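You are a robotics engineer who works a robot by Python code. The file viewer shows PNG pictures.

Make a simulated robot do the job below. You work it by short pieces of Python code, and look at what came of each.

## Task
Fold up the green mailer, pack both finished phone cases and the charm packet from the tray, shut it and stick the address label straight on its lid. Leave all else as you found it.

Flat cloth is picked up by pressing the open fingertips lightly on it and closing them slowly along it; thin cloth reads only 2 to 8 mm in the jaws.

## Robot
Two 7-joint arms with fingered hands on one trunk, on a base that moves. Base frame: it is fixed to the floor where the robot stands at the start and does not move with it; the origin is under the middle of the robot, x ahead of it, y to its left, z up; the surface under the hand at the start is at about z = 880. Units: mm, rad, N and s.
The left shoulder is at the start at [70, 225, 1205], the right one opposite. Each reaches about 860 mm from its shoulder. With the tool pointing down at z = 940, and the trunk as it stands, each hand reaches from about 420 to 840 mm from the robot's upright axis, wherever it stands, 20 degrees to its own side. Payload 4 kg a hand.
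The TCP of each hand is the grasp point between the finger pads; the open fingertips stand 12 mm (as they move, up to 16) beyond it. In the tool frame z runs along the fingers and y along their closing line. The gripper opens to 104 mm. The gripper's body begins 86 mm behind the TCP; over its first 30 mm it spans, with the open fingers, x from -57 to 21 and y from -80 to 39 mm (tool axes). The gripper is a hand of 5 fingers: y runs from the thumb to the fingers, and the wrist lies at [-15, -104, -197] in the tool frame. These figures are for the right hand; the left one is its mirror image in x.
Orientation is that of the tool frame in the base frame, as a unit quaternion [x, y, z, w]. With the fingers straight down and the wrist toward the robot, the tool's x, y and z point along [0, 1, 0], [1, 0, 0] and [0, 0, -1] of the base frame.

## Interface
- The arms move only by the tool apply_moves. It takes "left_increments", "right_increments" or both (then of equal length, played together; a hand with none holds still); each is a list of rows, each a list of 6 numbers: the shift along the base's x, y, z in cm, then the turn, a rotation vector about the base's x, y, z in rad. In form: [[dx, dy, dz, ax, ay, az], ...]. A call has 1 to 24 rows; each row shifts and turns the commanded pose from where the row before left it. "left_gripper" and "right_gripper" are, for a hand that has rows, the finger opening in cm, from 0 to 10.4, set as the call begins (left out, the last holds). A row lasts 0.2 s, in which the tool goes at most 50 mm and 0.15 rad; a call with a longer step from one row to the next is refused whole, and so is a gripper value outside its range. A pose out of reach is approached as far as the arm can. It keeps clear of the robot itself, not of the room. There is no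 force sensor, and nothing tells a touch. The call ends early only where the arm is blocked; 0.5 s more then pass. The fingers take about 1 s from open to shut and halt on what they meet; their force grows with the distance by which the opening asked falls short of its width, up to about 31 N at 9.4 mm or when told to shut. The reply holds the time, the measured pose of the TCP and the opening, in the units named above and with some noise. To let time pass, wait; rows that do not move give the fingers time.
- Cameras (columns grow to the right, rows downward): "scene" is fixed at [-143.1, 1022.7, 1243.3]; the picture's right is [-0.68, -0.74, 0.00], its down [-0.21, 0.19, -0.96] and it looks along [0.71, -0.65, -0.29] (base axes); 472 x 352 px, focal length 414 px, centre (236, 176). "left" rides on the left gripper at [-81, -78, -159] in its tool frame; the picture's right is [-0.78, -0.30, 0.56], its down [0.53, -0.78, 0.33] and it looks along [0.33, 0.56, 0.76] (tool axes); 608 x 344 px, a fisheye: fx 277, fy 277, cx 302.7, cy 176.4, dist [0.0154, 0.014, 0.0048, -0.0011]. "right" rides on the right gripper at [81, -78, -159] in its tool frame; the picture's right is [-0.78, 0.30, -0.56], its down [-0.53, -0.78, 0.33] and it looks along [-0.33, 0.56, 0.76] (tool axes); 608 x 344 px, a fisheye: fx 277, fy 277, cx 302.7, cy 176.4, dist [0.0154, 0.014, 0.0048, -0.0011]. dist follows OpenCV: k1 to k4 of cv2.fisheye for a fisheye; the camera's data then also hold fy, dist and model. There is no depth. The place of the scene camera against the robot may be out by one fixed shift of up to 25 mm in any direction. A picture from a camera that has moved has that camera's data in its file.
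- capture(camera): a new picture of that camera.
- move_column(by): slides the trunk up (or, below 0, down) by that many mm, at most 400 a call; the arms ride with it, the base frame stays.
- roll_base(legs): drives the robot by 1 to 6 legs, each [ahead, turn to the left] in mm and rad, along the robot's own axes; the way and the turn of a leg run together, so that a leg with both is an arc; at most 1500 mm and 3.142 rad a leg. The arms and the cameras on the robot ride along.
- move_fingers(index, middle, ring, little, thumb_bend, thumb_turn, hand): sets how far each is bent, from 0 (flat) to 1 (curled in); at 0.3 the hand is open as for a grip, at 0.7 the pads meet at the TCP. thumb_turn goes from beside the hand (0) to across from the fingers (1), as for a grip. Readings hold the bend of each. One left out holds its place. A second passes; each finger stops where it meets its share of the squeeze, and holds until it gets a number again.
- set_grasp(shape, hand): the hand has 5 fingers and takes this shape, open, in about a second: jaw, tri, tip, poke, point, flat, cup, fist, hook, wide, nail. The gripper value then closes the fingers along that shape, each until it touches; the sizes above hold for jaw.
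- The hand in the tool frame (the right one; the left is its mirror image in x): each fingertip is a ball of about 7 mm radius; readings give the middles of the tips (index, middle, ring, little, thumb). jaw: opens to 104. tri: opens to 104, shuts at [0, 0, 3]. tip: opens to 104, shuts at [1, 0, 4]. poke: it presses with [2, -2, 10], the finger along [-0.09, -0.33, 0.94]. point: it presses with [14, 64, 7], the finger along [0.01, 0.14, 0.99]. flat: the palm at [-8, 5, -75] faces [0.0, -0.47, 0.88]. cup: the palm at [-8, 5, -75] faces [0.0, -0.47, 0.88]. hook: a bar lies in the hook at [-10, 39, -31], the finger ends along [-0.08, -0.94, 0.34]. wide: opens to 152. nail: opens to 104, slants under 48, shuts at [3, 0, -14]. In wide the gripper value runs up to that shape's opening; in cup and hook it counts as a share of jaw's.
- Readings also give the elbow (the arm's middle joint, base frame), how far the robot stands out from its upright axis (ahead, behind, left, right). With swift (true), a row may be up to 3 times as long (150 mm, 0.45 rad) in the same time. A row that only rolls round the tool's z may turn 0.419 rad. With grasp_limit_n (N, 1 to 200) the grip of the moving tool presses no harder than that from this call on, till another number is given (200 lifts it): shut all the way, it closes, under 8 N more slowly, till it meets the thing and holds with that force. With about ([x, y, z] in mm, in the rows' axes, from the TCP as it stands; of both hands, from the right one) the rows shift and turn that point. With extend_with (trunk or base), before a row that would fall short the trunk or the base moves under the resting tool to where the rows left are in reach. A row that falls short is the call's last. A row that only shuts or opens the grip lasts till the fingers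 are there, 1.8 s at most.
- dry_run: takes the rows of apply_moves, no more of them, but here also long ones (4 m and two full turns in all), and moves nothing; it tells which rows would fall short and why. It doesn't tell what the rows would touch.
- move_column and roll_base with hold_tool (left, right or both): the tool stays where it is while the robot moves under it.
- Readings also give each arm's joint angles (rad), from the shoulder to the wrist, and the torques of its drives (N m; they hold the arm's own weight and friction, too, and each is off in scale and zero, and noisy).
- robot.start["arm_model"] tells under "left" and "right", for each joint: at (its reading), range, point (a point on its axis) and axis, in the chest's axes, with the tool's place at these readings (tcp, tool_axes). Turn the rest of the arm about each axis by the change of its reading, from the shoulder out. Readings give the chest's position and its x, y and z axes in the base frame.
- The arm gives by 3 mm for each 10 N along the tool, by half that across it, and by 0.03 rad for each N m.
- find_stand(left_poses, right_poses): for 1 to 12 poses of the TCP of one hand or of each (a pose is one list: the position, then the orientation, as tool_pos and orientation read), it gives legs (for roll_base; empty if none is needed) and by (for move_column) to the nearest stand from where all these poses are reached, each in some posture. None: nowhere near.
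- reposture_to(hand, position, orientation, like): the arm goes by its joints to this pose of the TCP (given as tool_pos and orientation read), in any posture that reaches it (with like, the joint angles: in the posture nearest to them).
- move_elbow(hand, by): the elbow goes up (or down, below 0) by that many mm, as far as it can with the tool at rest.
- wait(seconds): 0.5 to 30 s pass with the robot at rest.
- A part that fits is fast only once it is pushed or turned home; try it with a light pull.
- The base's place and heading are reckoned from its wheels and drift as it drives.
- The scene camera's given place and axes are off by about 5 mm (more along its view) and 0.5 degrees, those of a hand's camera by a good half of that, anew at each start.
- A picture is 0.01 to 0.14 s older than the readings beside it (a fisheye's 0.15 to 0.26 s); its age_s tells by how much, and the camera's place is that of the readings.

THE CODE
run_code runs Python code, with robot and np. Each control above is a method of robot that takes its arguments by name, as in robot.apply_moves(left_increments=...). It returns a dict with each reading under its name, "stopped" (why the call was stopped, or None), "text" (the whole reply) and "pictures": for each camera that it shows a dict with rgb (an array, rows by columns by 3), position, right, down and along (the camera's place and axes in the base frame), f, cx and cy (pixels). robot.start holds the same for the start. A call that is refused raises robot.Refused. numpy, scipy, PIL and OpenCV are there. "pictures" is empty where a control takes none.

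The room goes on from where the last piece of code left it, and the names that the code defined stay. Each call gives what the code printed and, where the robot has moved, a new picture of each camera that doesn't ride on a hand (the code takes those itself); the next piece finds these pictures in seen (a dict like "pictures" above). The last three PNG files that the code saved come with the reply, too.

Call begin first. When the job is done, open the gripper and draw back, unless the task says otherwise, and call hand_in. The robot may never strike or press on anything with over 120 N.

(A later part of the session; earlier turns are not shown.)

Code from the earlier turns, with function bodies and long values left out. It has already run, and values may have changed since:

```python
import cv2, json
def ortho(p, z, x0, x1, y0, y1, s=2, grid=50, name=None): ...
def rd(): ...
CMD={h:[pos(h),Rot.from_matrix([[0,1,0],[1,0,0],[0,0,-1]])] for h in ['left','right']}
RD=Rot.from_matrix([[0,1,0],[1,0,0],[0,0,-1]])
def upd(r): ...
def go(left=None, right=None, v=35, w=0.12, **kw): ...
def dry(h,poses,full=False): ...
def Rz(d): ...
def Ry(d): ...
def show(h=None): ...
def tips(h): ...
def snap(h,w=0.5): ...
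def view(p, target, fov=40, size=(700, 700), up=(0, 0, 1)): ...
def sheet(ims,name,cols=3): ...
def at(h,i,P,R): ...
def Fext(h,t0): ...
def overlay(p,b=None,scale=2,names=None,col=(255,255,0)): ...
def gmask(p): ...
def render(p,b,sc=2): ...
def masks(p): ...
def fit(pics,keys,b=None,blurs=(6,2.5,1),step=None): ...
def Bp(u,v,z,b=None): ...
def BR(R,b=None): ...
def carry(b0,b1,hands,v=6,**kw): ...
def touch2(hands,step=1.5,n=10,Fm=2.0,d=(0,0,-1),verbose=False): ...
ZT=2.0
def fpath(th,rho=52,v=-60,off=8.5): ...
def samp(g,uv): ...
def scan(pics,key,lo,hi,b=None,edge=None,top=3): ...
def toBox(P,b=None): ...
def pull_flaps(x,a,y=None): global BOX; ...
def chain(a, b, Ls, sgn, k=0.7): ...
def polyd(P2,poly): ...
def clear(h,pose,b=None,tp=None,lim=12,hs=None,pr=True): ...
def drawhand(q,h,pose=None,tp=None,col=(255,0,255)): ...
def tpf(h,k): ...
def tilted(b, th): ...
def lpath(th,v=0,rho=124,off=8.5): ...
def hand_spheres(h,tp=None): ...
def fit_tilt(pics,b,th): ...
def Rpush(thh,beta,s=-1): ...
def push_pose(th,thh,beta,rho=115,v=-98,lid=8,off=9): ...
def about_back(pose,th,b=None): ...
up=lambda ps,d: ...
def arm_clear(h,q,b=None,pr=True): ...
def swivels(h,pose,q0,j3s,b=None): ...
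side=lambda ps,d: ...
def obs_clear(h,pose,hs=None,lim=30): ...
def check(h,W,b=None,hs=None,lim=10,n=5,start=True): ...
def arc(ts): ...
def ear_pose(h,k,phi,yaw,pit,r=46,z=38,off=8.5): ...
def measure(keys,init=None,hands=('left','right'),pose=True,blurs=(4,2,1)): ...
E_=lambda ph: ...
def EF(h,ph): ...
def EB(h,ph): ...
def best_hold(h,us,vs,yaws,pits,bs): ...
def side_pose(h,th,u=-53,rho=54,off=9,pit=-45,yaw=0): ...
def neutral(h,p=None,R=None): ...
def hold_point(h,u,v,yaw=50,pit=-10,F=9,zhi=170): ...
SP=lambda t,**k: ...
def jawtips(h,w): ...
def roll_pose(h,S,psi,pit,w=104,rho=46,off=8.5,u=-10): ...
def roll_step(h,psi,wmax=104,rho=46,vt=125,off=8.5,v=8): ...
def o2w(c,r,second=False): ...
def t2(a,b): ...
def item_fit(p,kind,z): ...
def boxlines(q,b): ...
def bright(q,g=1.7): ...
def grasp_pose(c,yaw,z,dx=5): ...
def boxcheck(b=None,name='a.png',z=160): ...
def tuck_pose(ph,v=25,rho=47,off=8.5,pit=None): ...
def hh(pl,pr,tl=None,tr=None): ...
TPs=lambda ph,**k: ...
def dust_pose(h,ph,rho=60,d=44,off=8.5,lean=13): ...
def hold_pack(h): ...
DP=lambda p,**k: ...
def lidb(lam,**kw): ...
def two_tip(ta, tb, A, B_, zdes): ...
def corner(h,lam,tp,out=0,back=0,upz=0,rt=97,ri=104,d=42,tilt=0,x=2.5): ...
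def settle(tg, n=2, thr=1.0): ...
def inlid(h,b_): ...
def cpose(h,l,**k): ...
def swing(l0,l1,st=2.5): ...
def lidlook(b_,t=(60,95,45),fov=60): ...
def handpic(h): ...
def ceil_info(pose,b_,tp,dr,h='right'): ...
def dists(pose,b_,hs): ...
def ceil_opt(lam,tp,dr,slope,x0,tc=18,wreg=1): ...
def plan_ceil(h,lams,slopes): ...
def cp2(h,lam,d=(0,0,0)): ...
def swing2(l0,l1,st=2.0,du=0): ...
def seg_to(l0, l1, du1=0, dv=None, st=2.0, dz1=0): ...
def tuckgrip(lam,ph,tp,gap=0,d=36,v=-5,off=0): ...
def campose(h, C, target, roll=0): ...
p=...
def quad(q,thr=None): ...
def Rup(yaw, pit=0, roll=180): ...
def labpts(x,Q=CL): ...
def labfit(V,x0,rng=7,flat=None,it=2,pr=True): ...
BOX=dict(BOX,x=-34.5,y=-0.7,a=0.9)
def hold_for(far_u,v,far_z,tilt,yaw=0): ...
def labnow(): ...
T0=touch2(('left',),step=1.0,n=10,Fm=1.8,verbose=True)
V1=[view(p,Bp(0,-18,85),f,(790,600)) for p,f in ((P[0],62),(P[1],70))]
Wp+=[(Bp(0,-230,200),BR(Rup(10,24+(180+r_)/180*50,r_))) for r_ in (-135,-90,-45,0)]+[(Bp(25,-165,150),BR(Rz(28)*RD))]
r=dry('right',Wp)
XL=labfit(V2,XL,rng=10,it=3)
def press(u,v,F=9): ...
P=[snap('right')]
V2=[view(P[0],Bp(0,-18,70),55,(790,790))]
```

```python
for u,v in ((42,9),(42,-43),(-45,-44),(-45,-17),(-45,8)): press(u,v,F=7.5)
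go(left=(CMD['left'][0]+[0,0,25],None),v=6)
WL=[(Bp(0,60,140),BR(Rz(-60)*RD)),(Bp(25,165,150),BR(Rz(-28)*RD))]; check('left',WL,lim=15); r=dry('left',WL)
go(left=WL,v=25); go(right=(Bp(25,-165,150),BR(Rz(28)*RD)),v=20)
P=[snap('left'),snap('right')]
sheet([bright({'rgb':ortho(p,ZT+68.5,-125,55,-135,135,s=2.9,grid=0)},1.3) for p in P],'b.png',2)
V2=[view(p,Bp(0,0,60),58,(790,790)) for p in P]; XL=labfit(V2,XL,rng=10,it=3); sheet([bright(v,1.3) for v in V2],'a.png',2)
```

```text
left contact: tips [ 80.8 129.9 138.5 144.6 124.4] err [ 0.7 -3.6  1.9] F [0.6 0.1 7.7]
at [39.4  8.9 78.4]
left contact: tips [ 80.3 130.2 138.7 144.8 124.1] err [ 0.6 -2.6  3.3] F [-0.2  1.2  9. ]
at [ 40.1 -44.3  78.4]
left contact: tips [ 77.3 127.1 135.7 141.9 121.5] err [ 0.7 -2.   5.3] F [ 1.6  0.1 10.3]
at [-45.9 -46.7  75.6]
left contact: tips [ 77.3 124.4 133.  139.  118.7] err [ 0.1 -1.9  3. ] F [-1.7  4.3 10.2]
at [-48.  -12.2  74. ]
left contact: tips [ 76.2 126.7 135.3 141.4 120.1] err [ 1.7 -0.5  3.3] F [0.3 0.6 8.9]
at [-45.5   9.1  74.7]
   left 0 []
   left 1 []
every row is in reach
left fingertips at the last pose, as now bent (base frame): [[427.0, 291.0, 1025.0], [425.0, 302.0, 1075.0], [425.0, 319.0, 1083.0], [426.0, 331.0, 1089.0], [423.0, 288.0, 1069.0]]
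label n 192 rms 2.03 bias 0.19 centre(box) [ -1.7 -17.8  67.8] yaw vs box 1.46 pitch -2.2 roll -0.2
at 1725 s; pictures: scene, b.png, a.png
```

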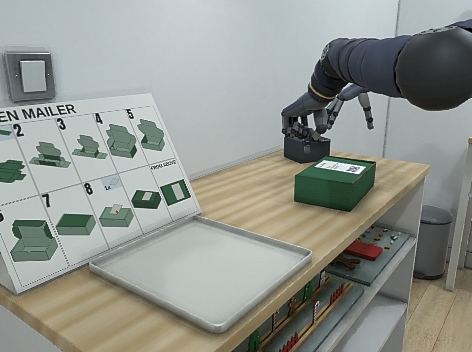

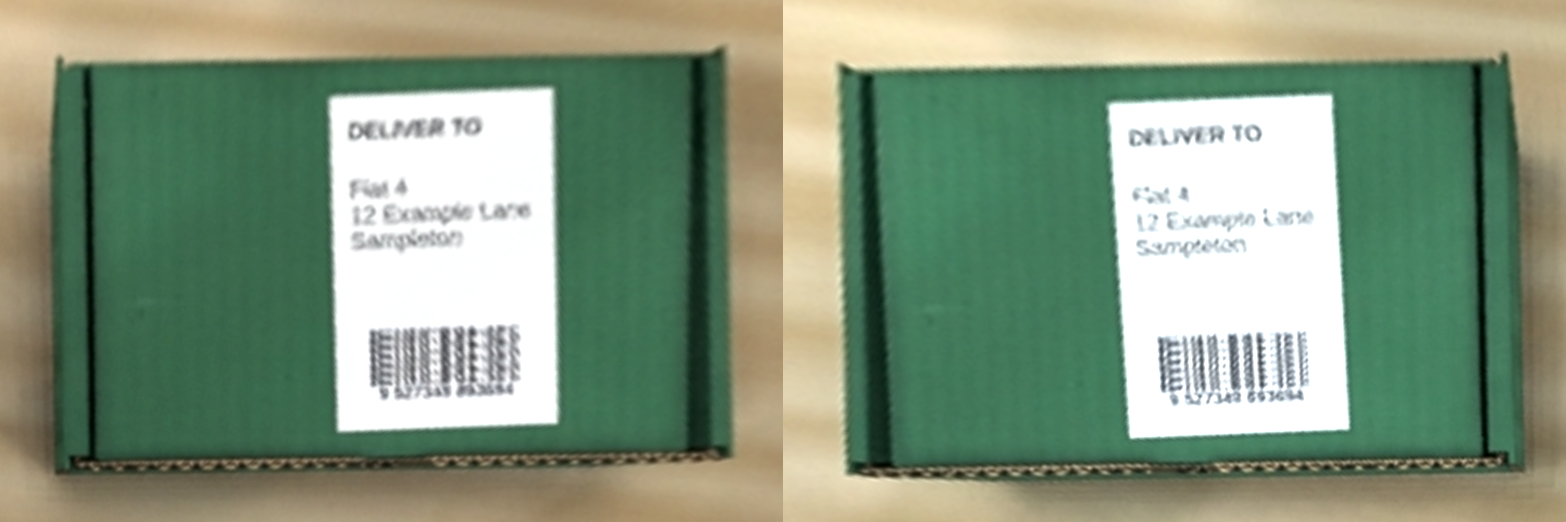

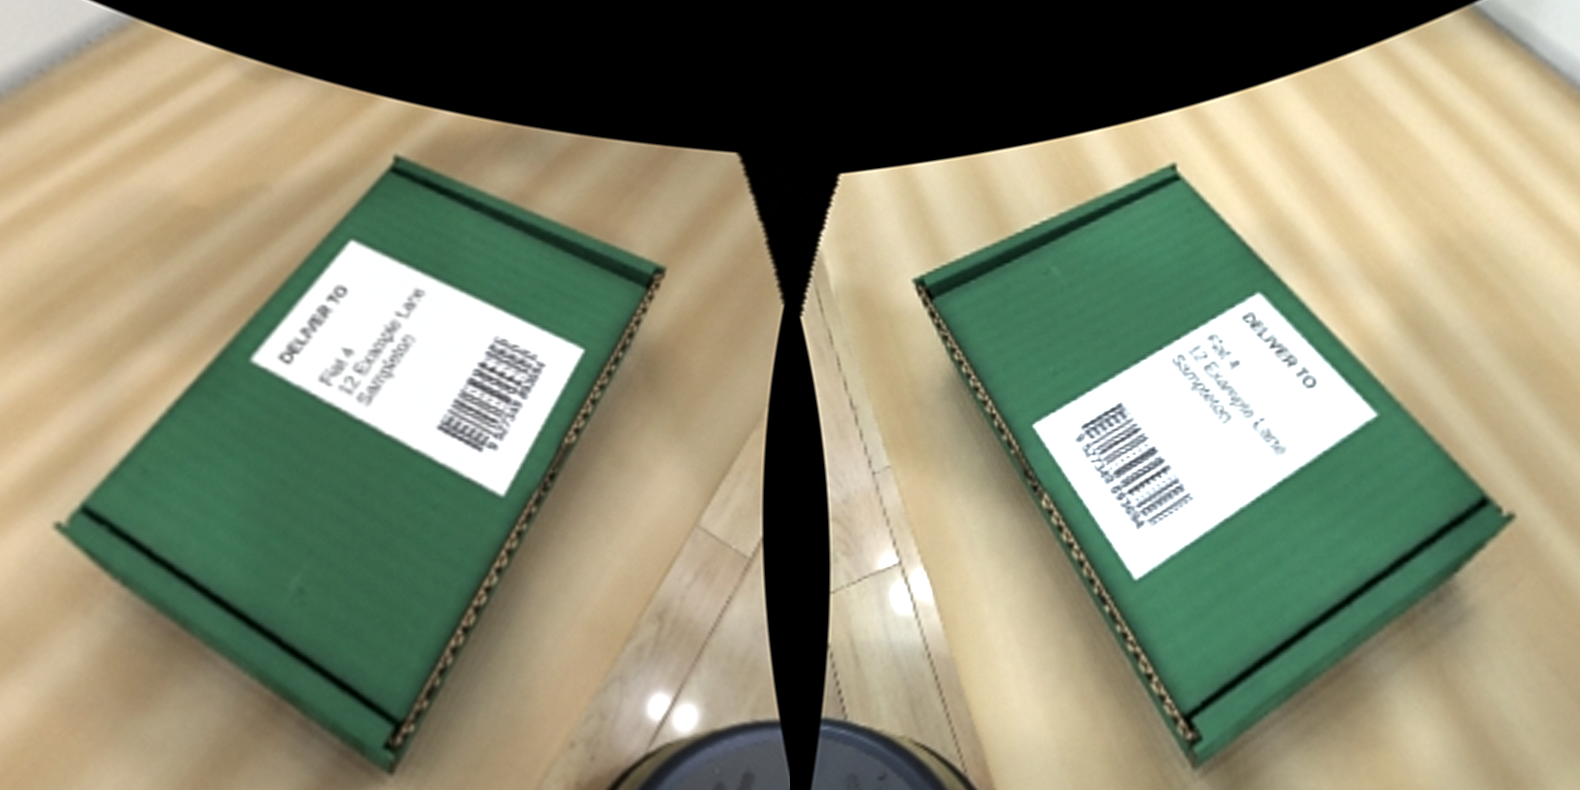

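```python
BOX=fit(P,['x','y','a'],BOX) and BOX
RL=BR(Rz(-70)*RD); WL=[at('left',0,Bp(0,110,130),RL),at('left',0,Bp(0,75,92),RL),at('left',0,Bp(0,75,83),RL)]
tp=jawtips('right',20); RR=BR(Rz(45)*RD); WR_=[(Bp(0,-70,130),RR),(Bp(0,-14,96),RR),(Bp(0,-14,87),RR)]
print([hh(a,c,None,tp) for a,c in zip(WL,WR_)]); check('left',WL,lim=5); check('right',WR_,hs=hand_spheres('right',tp),lim=5)
for h,w in (('left',WL),('right',WR_)): assert 'every row' in dry(h,w)['text']
```

```text
{'x': -31.9, 'y': -0.8, 'a': 1.1} cost 7712.7
[(92, 'palm', 'palm'), (3, 'palm', 'palm'), (3, 'palm', 'palm')]
   left 0 []
   left 1 []
   left 2 []
   right 0 []
   right 1 []
   right 2 []
every row is in reach
left fingertips at the last pose, as now bent (base frame): [[429.0, 200.0, 962.0], [435.0, 210.0, 1012.0], [447.0, 222.0, 1020.0], [456.0, 231.0, 1026.0], [425.0, 200.0, 1006.0]]
every row is in reach
right fingertips at the last pose, as now bent (base frame): [[474.0, 169.0, 966.0], [490.0, 160.0, 965.0], [504.0, 153.0, 969.0], [517.0, 143.0, 988.0], [423.0, 61.0, 968.0]]
at 1727 s; pictures: scene
```

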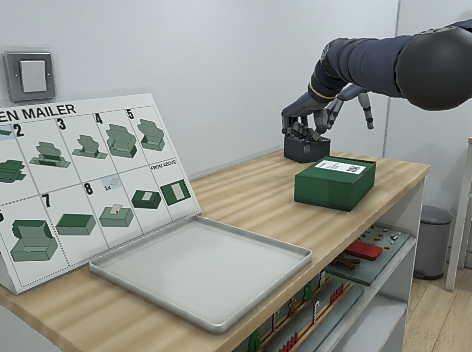

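```python
RL=BR(Rz(-75)*Ry(-20)*RD); WL=[at('left',0,Bp(0,120,130),RL),at('left',0,Bp(0,86,94),RL),at('left',0,Bp(0,86,84),RL)]
RR=BR(Rz(45)*RD); WR_=[(Bp(0,-80,130),RR),(Bp(0,-20,96),RR),(Bp(0,-20,87),RR)]
D=[hh(a,c,None,tp) for a,c in zip(WL,WR_)]; print(D); assert min(d[0] for d in D)>25
check('left',WL,lim=8); assert 'every row' in dry('left',WL)['text'] and 'every row' in dry('right',WR_)['text']
go(left=WL[:2],right=WR_[:2],v=20,right_gripper=2.0); go(left=WL[2],right=WR_[2],v=4)
touch2(('left',),step=2,n=10,Fm=8)
T0=touch2(('right',),step=1.5,n=14,Fm=15); upd(robot.wait(seconds=2)); print(toBox(tips('right')).round(1),Fext('right',T0).round(1))
go(right=(CMD['right'][0]+[0,0,3],None),v=1.5); upd(robot.wait(seconds=0.5)); print(Fext('right',T0).round(1))
go(right=(CMD['right'][0]+[0,-9,0],None),v=1.5); upd(robot.wait(seconds=0.5)); print(toBox(tips('right')).round(1),Fext('right',T0).round(1))
go(right=(CMD['right'][0]+[0,0,20],None),v=4); go(right=(Bp(25,-165,150),BR(Rz(28)*RD)),v=20)
p=snap('right'); labfit([view(p,Bp(0,0,60),58,(790,790))],XL,rng=10,flat=ZT+68,it=3); labfit([view(P[1],Bp(0,0,60),58,(790,790))],XL,rng=10,flat=ZT+68,it=3)
sheet([bright({'rgb':ortho(q_,ZT+68.5,-125,55,-135,135,s=2.9,grid=0)},1.3) for q_ in (P[1],p)],'b.png',2)
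```

```text
[(137, 'middle1', 'palm'), (46, 'middle1', 'palm'), (47, 'middle1', 'palm')]
   left 0 []
   left 1 []
   left 2 []
every row is in reach
left fingertips at the last pose, as now bent (base frame): [[425.0, 210.0, 963.0], [424.0, 234.0, 1008.0], [436.0, 248.0, 1015.0], [444.0, 257.0, 1020.0], [414.0, 224.0, 1003.0]]
every row is in reach
right fingertips at the last pose, as now bent (base frame): [[476.0, 163.0, 966.0], [492.0, 155.0, 965.0], [506.0, 147.0, 969.0], [519.0, 137.0, 988.0], [425.0, 56.0, 968.0]]
left contact: tips [ 77.  121.3 128.4 132.9 116. ] err [ 1.3 -3.1  3.5] F [-0.8 -0.1  8.1]
right contact: tips [80.2 79.8 84.1 96.7 80.3] err [-0.8 -0.8 13.2] F [-3.7 -4.5 16.4]
Traceback (most recent call last):
  File "code171", line 7, in <module>
    T0=touch2(('right',),step=1.5,n=14,Fm=15); upd(robot.wait(seconds=2)); print(toBox(tips('right')).round(1),Fext('right',T0).round(1))
                                                                                                               ~~~~^^^^^^^^^^^^
  File "code18", line 9, in Fext
    t,J=force(h); return -np.linalg.lstsq(J,t-t0,rcond=None)[0]
                                            ~^~~
TypeError: unsupported operand type(s) for -: 'float' and 'dict'
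at 1757 s; pictures: scene
```

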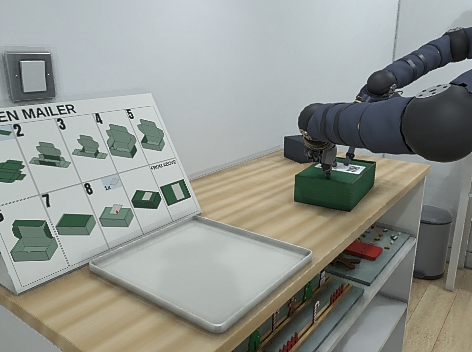

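```python
t0=T0['right']
go(right=(CMD['right'][0]+[0,0,6],None),v=2); upd(robot.wait(seconds=0.5)); print(toBox(tips('right')).round(1),Fext('right',t0).round(1))
go(right=(CMD['right'][0]+[0,-12,0],None),v=1.5); upd(robot.wait(seconds=0.5)); print(toBox(tips('right')).round(1),Fext('right',t0).round(1))
go(right=(CMD['right'][0]+[0,3,25],None),v=4); go(right=(Bp(25,-165,150),BR(Rz(28)*RD)),v=20)
p=snap('right'); labfit([view(p,Bp(0,0,60),58,(790,790))],XL,rng=10,flat=ZT+68,it=3); labfit([view(P[1],Bp(0,0,60),58,(790,790))],XL,rng=10,flat=ZT+68,it=3)
sheet([bright({'rgb':ortho(q_,ZT+68.5,-125,55,-135,135,s=2.9,grid=0)},1.3) for q_ in (P[1],p)],'b.png',2)
```

```text
[[  7.1  -4.8  77.3]
 [ 20.  -15.7  76.4]
 [ 31.4 -26.9  81.3]
 [ 43.7 -36.9  93.9]
 [-14.2 -33.   77.6]] [1.  1.1 6.4]
[[  6.1 -15.6  79.1]
 [ 17.4 -26.6  77.9]
 [ 30.5 -36.7  81.3]
 [ 42.8 -46.7  93.9]
 [-15.1 -42.8  77.8]] [-1.2  0.4  5.3]
label n 96 rms 1.6 bias 0.4 centre(box) [ -0.7 -16.8  68.2] yaw vs box 1.15 pitch -2.6 roll -0.6
label n 96 rms 1.64 bias 0.44 centre(box) [ -3.  -18.   68.2] yaw vs box 1.25 pitch -2.6 roll -0.6
at 1767 s; pictures: scene, b.png
```

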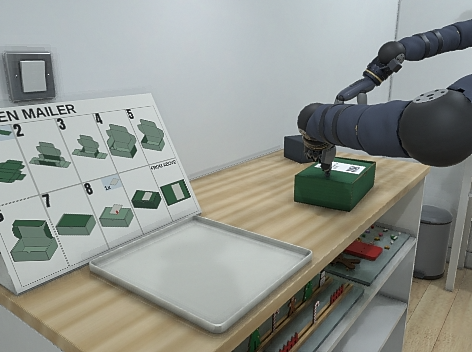

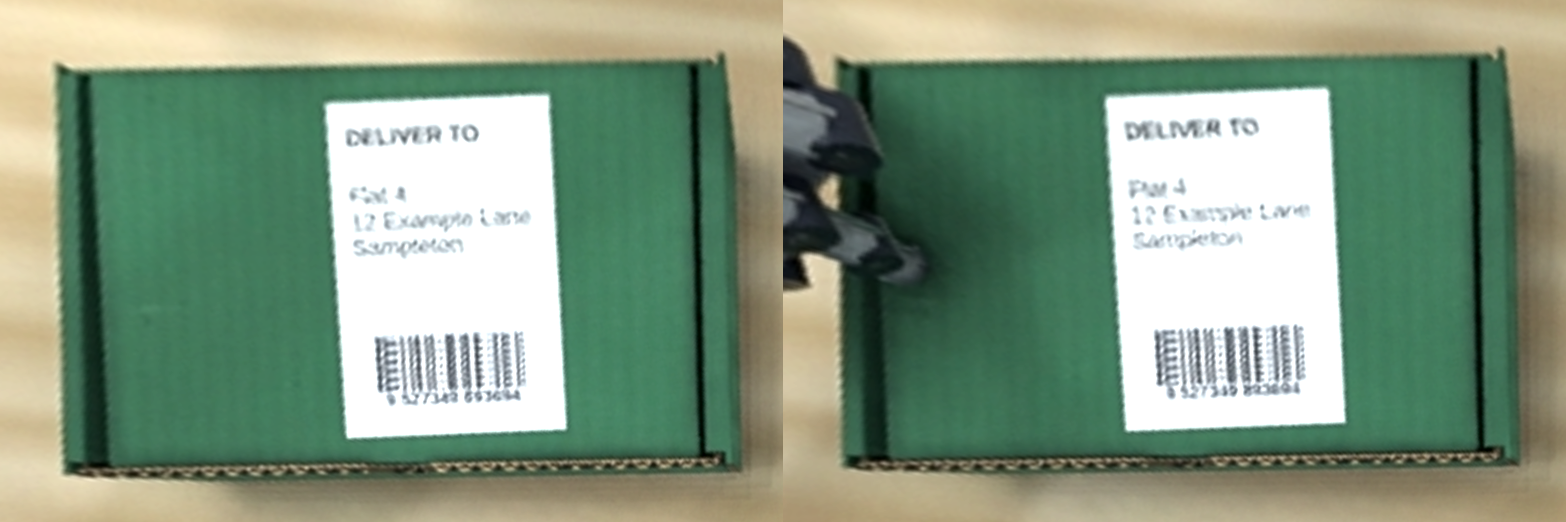

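```python
go(left=(CMD['left'][0]+[0,0,25],None),v=5)
WL=[(Bp(0,150,150),BR(Rz(-50)*Ry(-10)*RD)),(Bp(0,210,190),BR(Rz(-25)*Ry(-5)*RD))]; check('left',WL,lim=15); assert 'every row' in dry('left',WL)['text']
go(left=WL,v=25); go(right=(Bp(0,-210,190),BR(Rz(25)*Ry(-5)*RD)),v=25,right_gripper=10.4)
upd(robot.set_grasp(shape='jaw',hand='left')); upd(robot.wait(seconds=20))
# low view from the front
pl=(Bp(-20,190,150),BR(Rz(-15)*Ry(-45)*RD)); pr=(Bp(-20,-190,150),BR(Rz(15)*Ry(-45)*RD))
for h,p_ in (('left',pl),('right',pr)): check(h,[p_],lim=20); assert 'every row' in dry(h,[p_])['text']
go(left=pl,right=pr,v=25)
P=[snap('left'),snap('right')]; S=snap('scene')
sheet([bright(view(p,Bp(0,0,45),58,(790,600)),1.3) for p in P],'a.png',2)
sheet([cv2.resize(robot.start['pictures']['scene']['rgb'],None,fx=1.6,fy=1.6,interpolation=cv2.INTER_CUBIC),cv2.resize(S['rgb'],None,fx=1.6,fy=1.6,interpolation=cv2.INTER_CUBIC)],'b.png',2); show()
```

```text
left 0 []
   left 1 []
every row is in reach
left fingertips at the last pose, as now bent (base frame): [[391.0, 327.0, 1066.0], [383.0, 338.0, 1115.0], [382.0, 355.0, 1123.0], [381.0, 368.0, 1128.0], [383.0, 324.0, 1109.0]]
   left 0 []
every row is in reach
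left fingertips at the last pose, as now bent (base frame): [[421.0, 299.0, 1068.0], [421.0, 316.0, 1067.0], [418.0, 332.0, 1070.0], [402.0, 347.0, 1080.0], [335.0, 303.0, 985.0]]
   right 0 []
every row is in reach
right fingertips at the last pose, as now bent (base frame): [[516.0, -32.0, 1071.0], [526.0, -46.0, 1071.0], [532.0, -62.0, 1073.0], [528.0, -83.0, 1085.0], [448.0, -81.0, 988.0]]
left pos [-57.5 186.3 150.5] err [-0.  -2.6 -1.5] rerr [-0.005  0.009  0.   ] open 104.3 j [ 0.56  1.19 -1.17  2.26 -0.61 -0.86  1.72] elb [-410.  516.  288.]
right pos [ -50.3 -192.5  153.7] err [ 1.3 -1.5  1.7] rerr [ 0.007 -0.001 -0.003] open 103.8 j [ 0.94  1.1  -1.52  2.16 -0.59 -0.79  1.79] elb [-407. -519.  307.]
at 1796 s; pictures: scene, a.png, b.png
```

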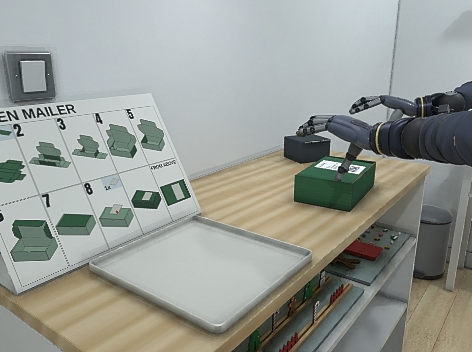

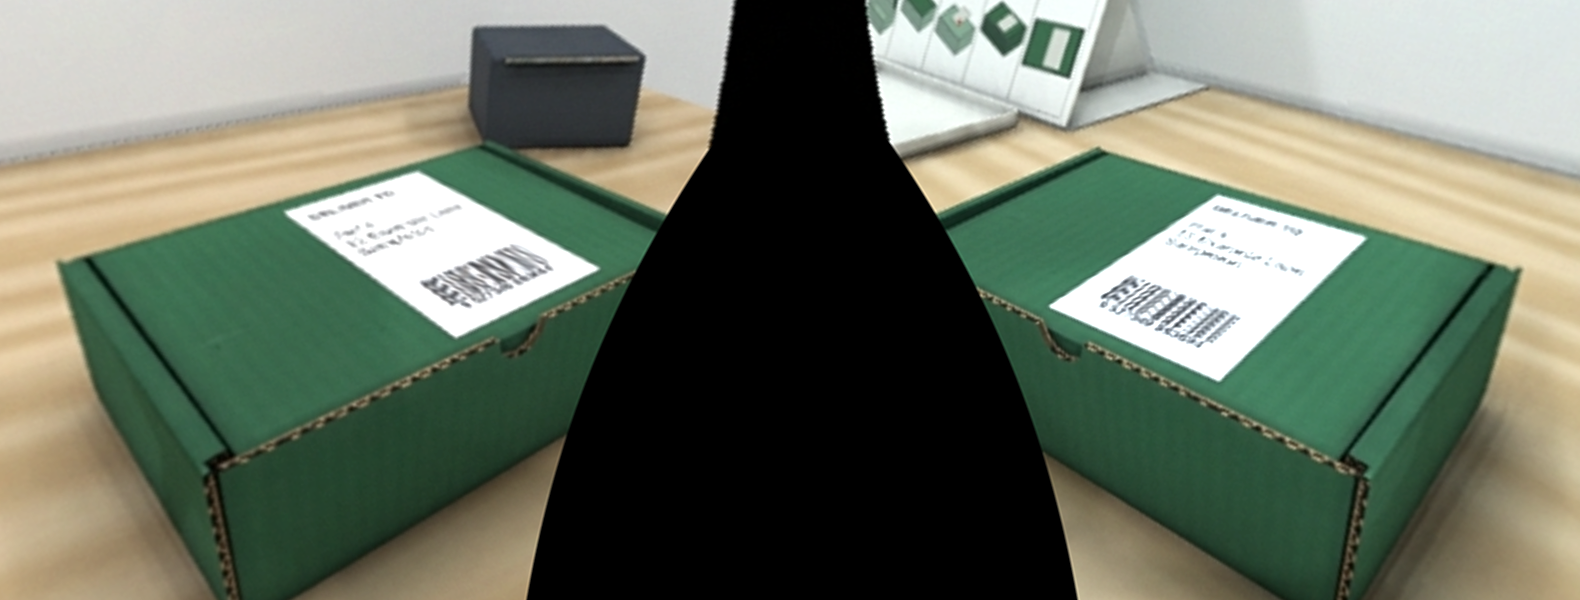

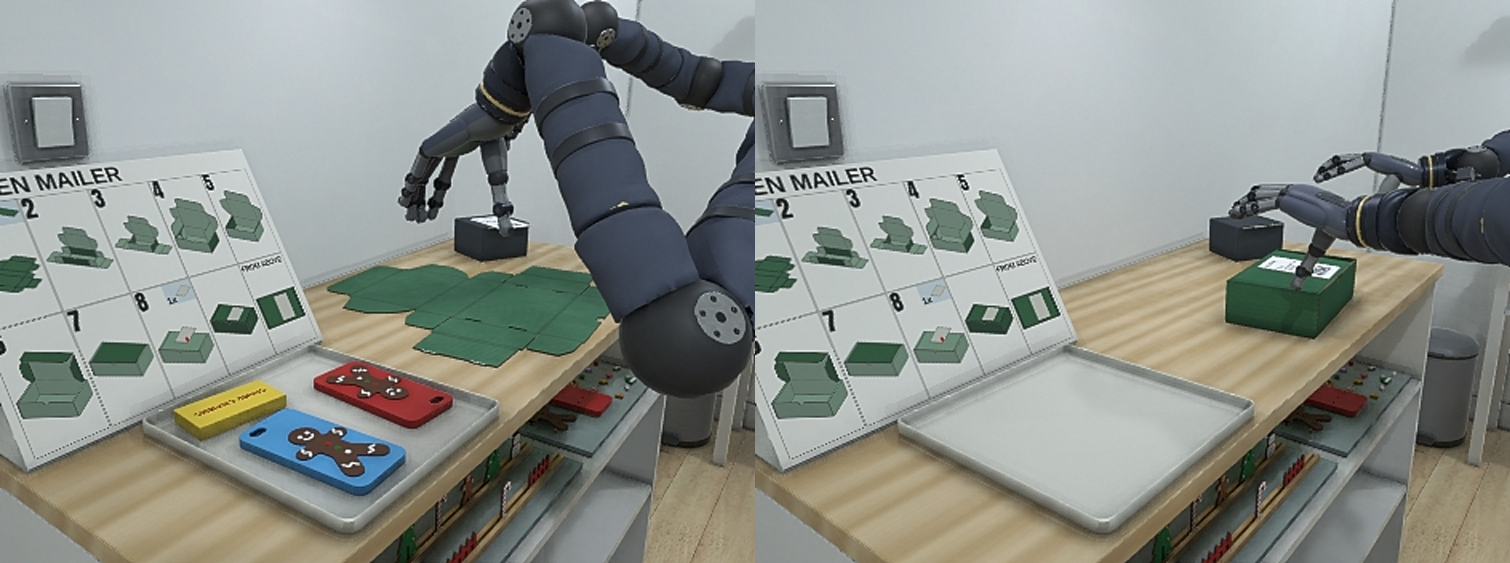

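```python
pl=(Bp(-20,300,270),BR(Rz(-10)*Ry(-15)*RD)); pr=(Bp(-20,-300,270),BR(Rz(10)*Ry(-15)*RD))
for h,p_ in (('left',pl),('right',pr)): check(h,[p_],lim=30); assert 'every row' in dry(h,[p_])['text']
go(left=pl,right=pr,v=30); upd(robot.wait(seconds=3)); show()
S=snap('scene'); sheet([view(S,Bp(0,0,50),22,(800,600))],'a.png',1)
```

```text
left 0 []
every row is in reach
left fingertips at the last pose, as now bent (base frame): [[403.0, 410.0, 1161.0], [402.0, 427.0, 1160.0], [399.0, 443.0, 1163.0], [389.0, 457.0, 1180.0], [288.0, 403.0, 1132.0]]
   right 0 []
every row is in reach
right fingertips at the last pose, as now bent (base frame): [[562.0, -134.0, 1164.0], [571.0, -150.0, 1163.0], [577.0, -164.0, 1167.0], [578.0, -182.0, 1185.0], [463.0, -190.0, 1134.0]]
left pos [-57.  295.1 268.9] err [ 2.2 -3.9 -3.1] rerr [-0.008 -0.004  0.006] open 104.3 j [ 1.1   1.45 -0.98  2.22  1.   -1.    0.81] elb [-432.  542.  390.]
right pos [ -49.8 -301.8  273.7] err [ 0.  -0.8  1.7] rerr [-0.003 -0.006 -0.002] open 103.8 j [ 1.64  1.28 -1.54  2.09  1.06 -0.91  0.75] elb [-436. -542.  412.]
at 1802 s; pictures: scene, a.png
```

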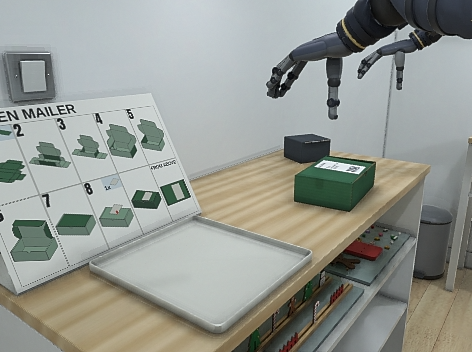

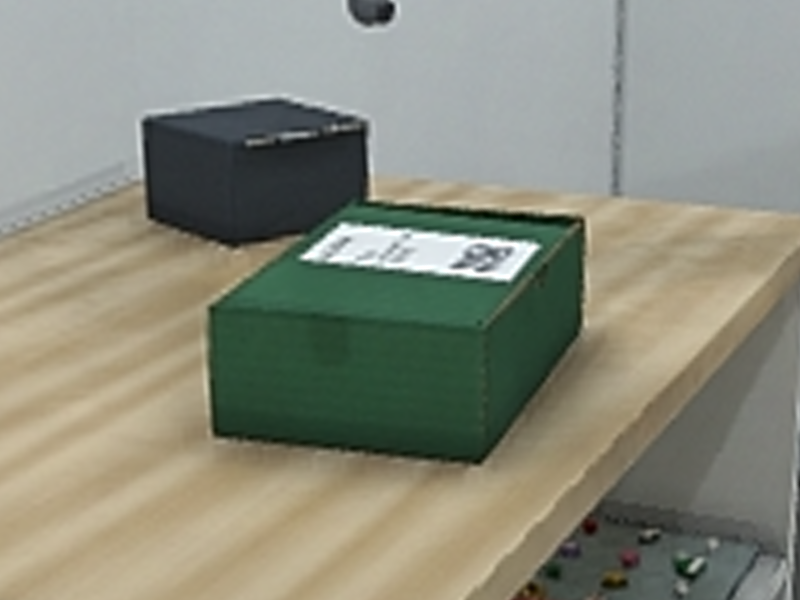

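Request:
hand_in()

```text
Handed in.
```

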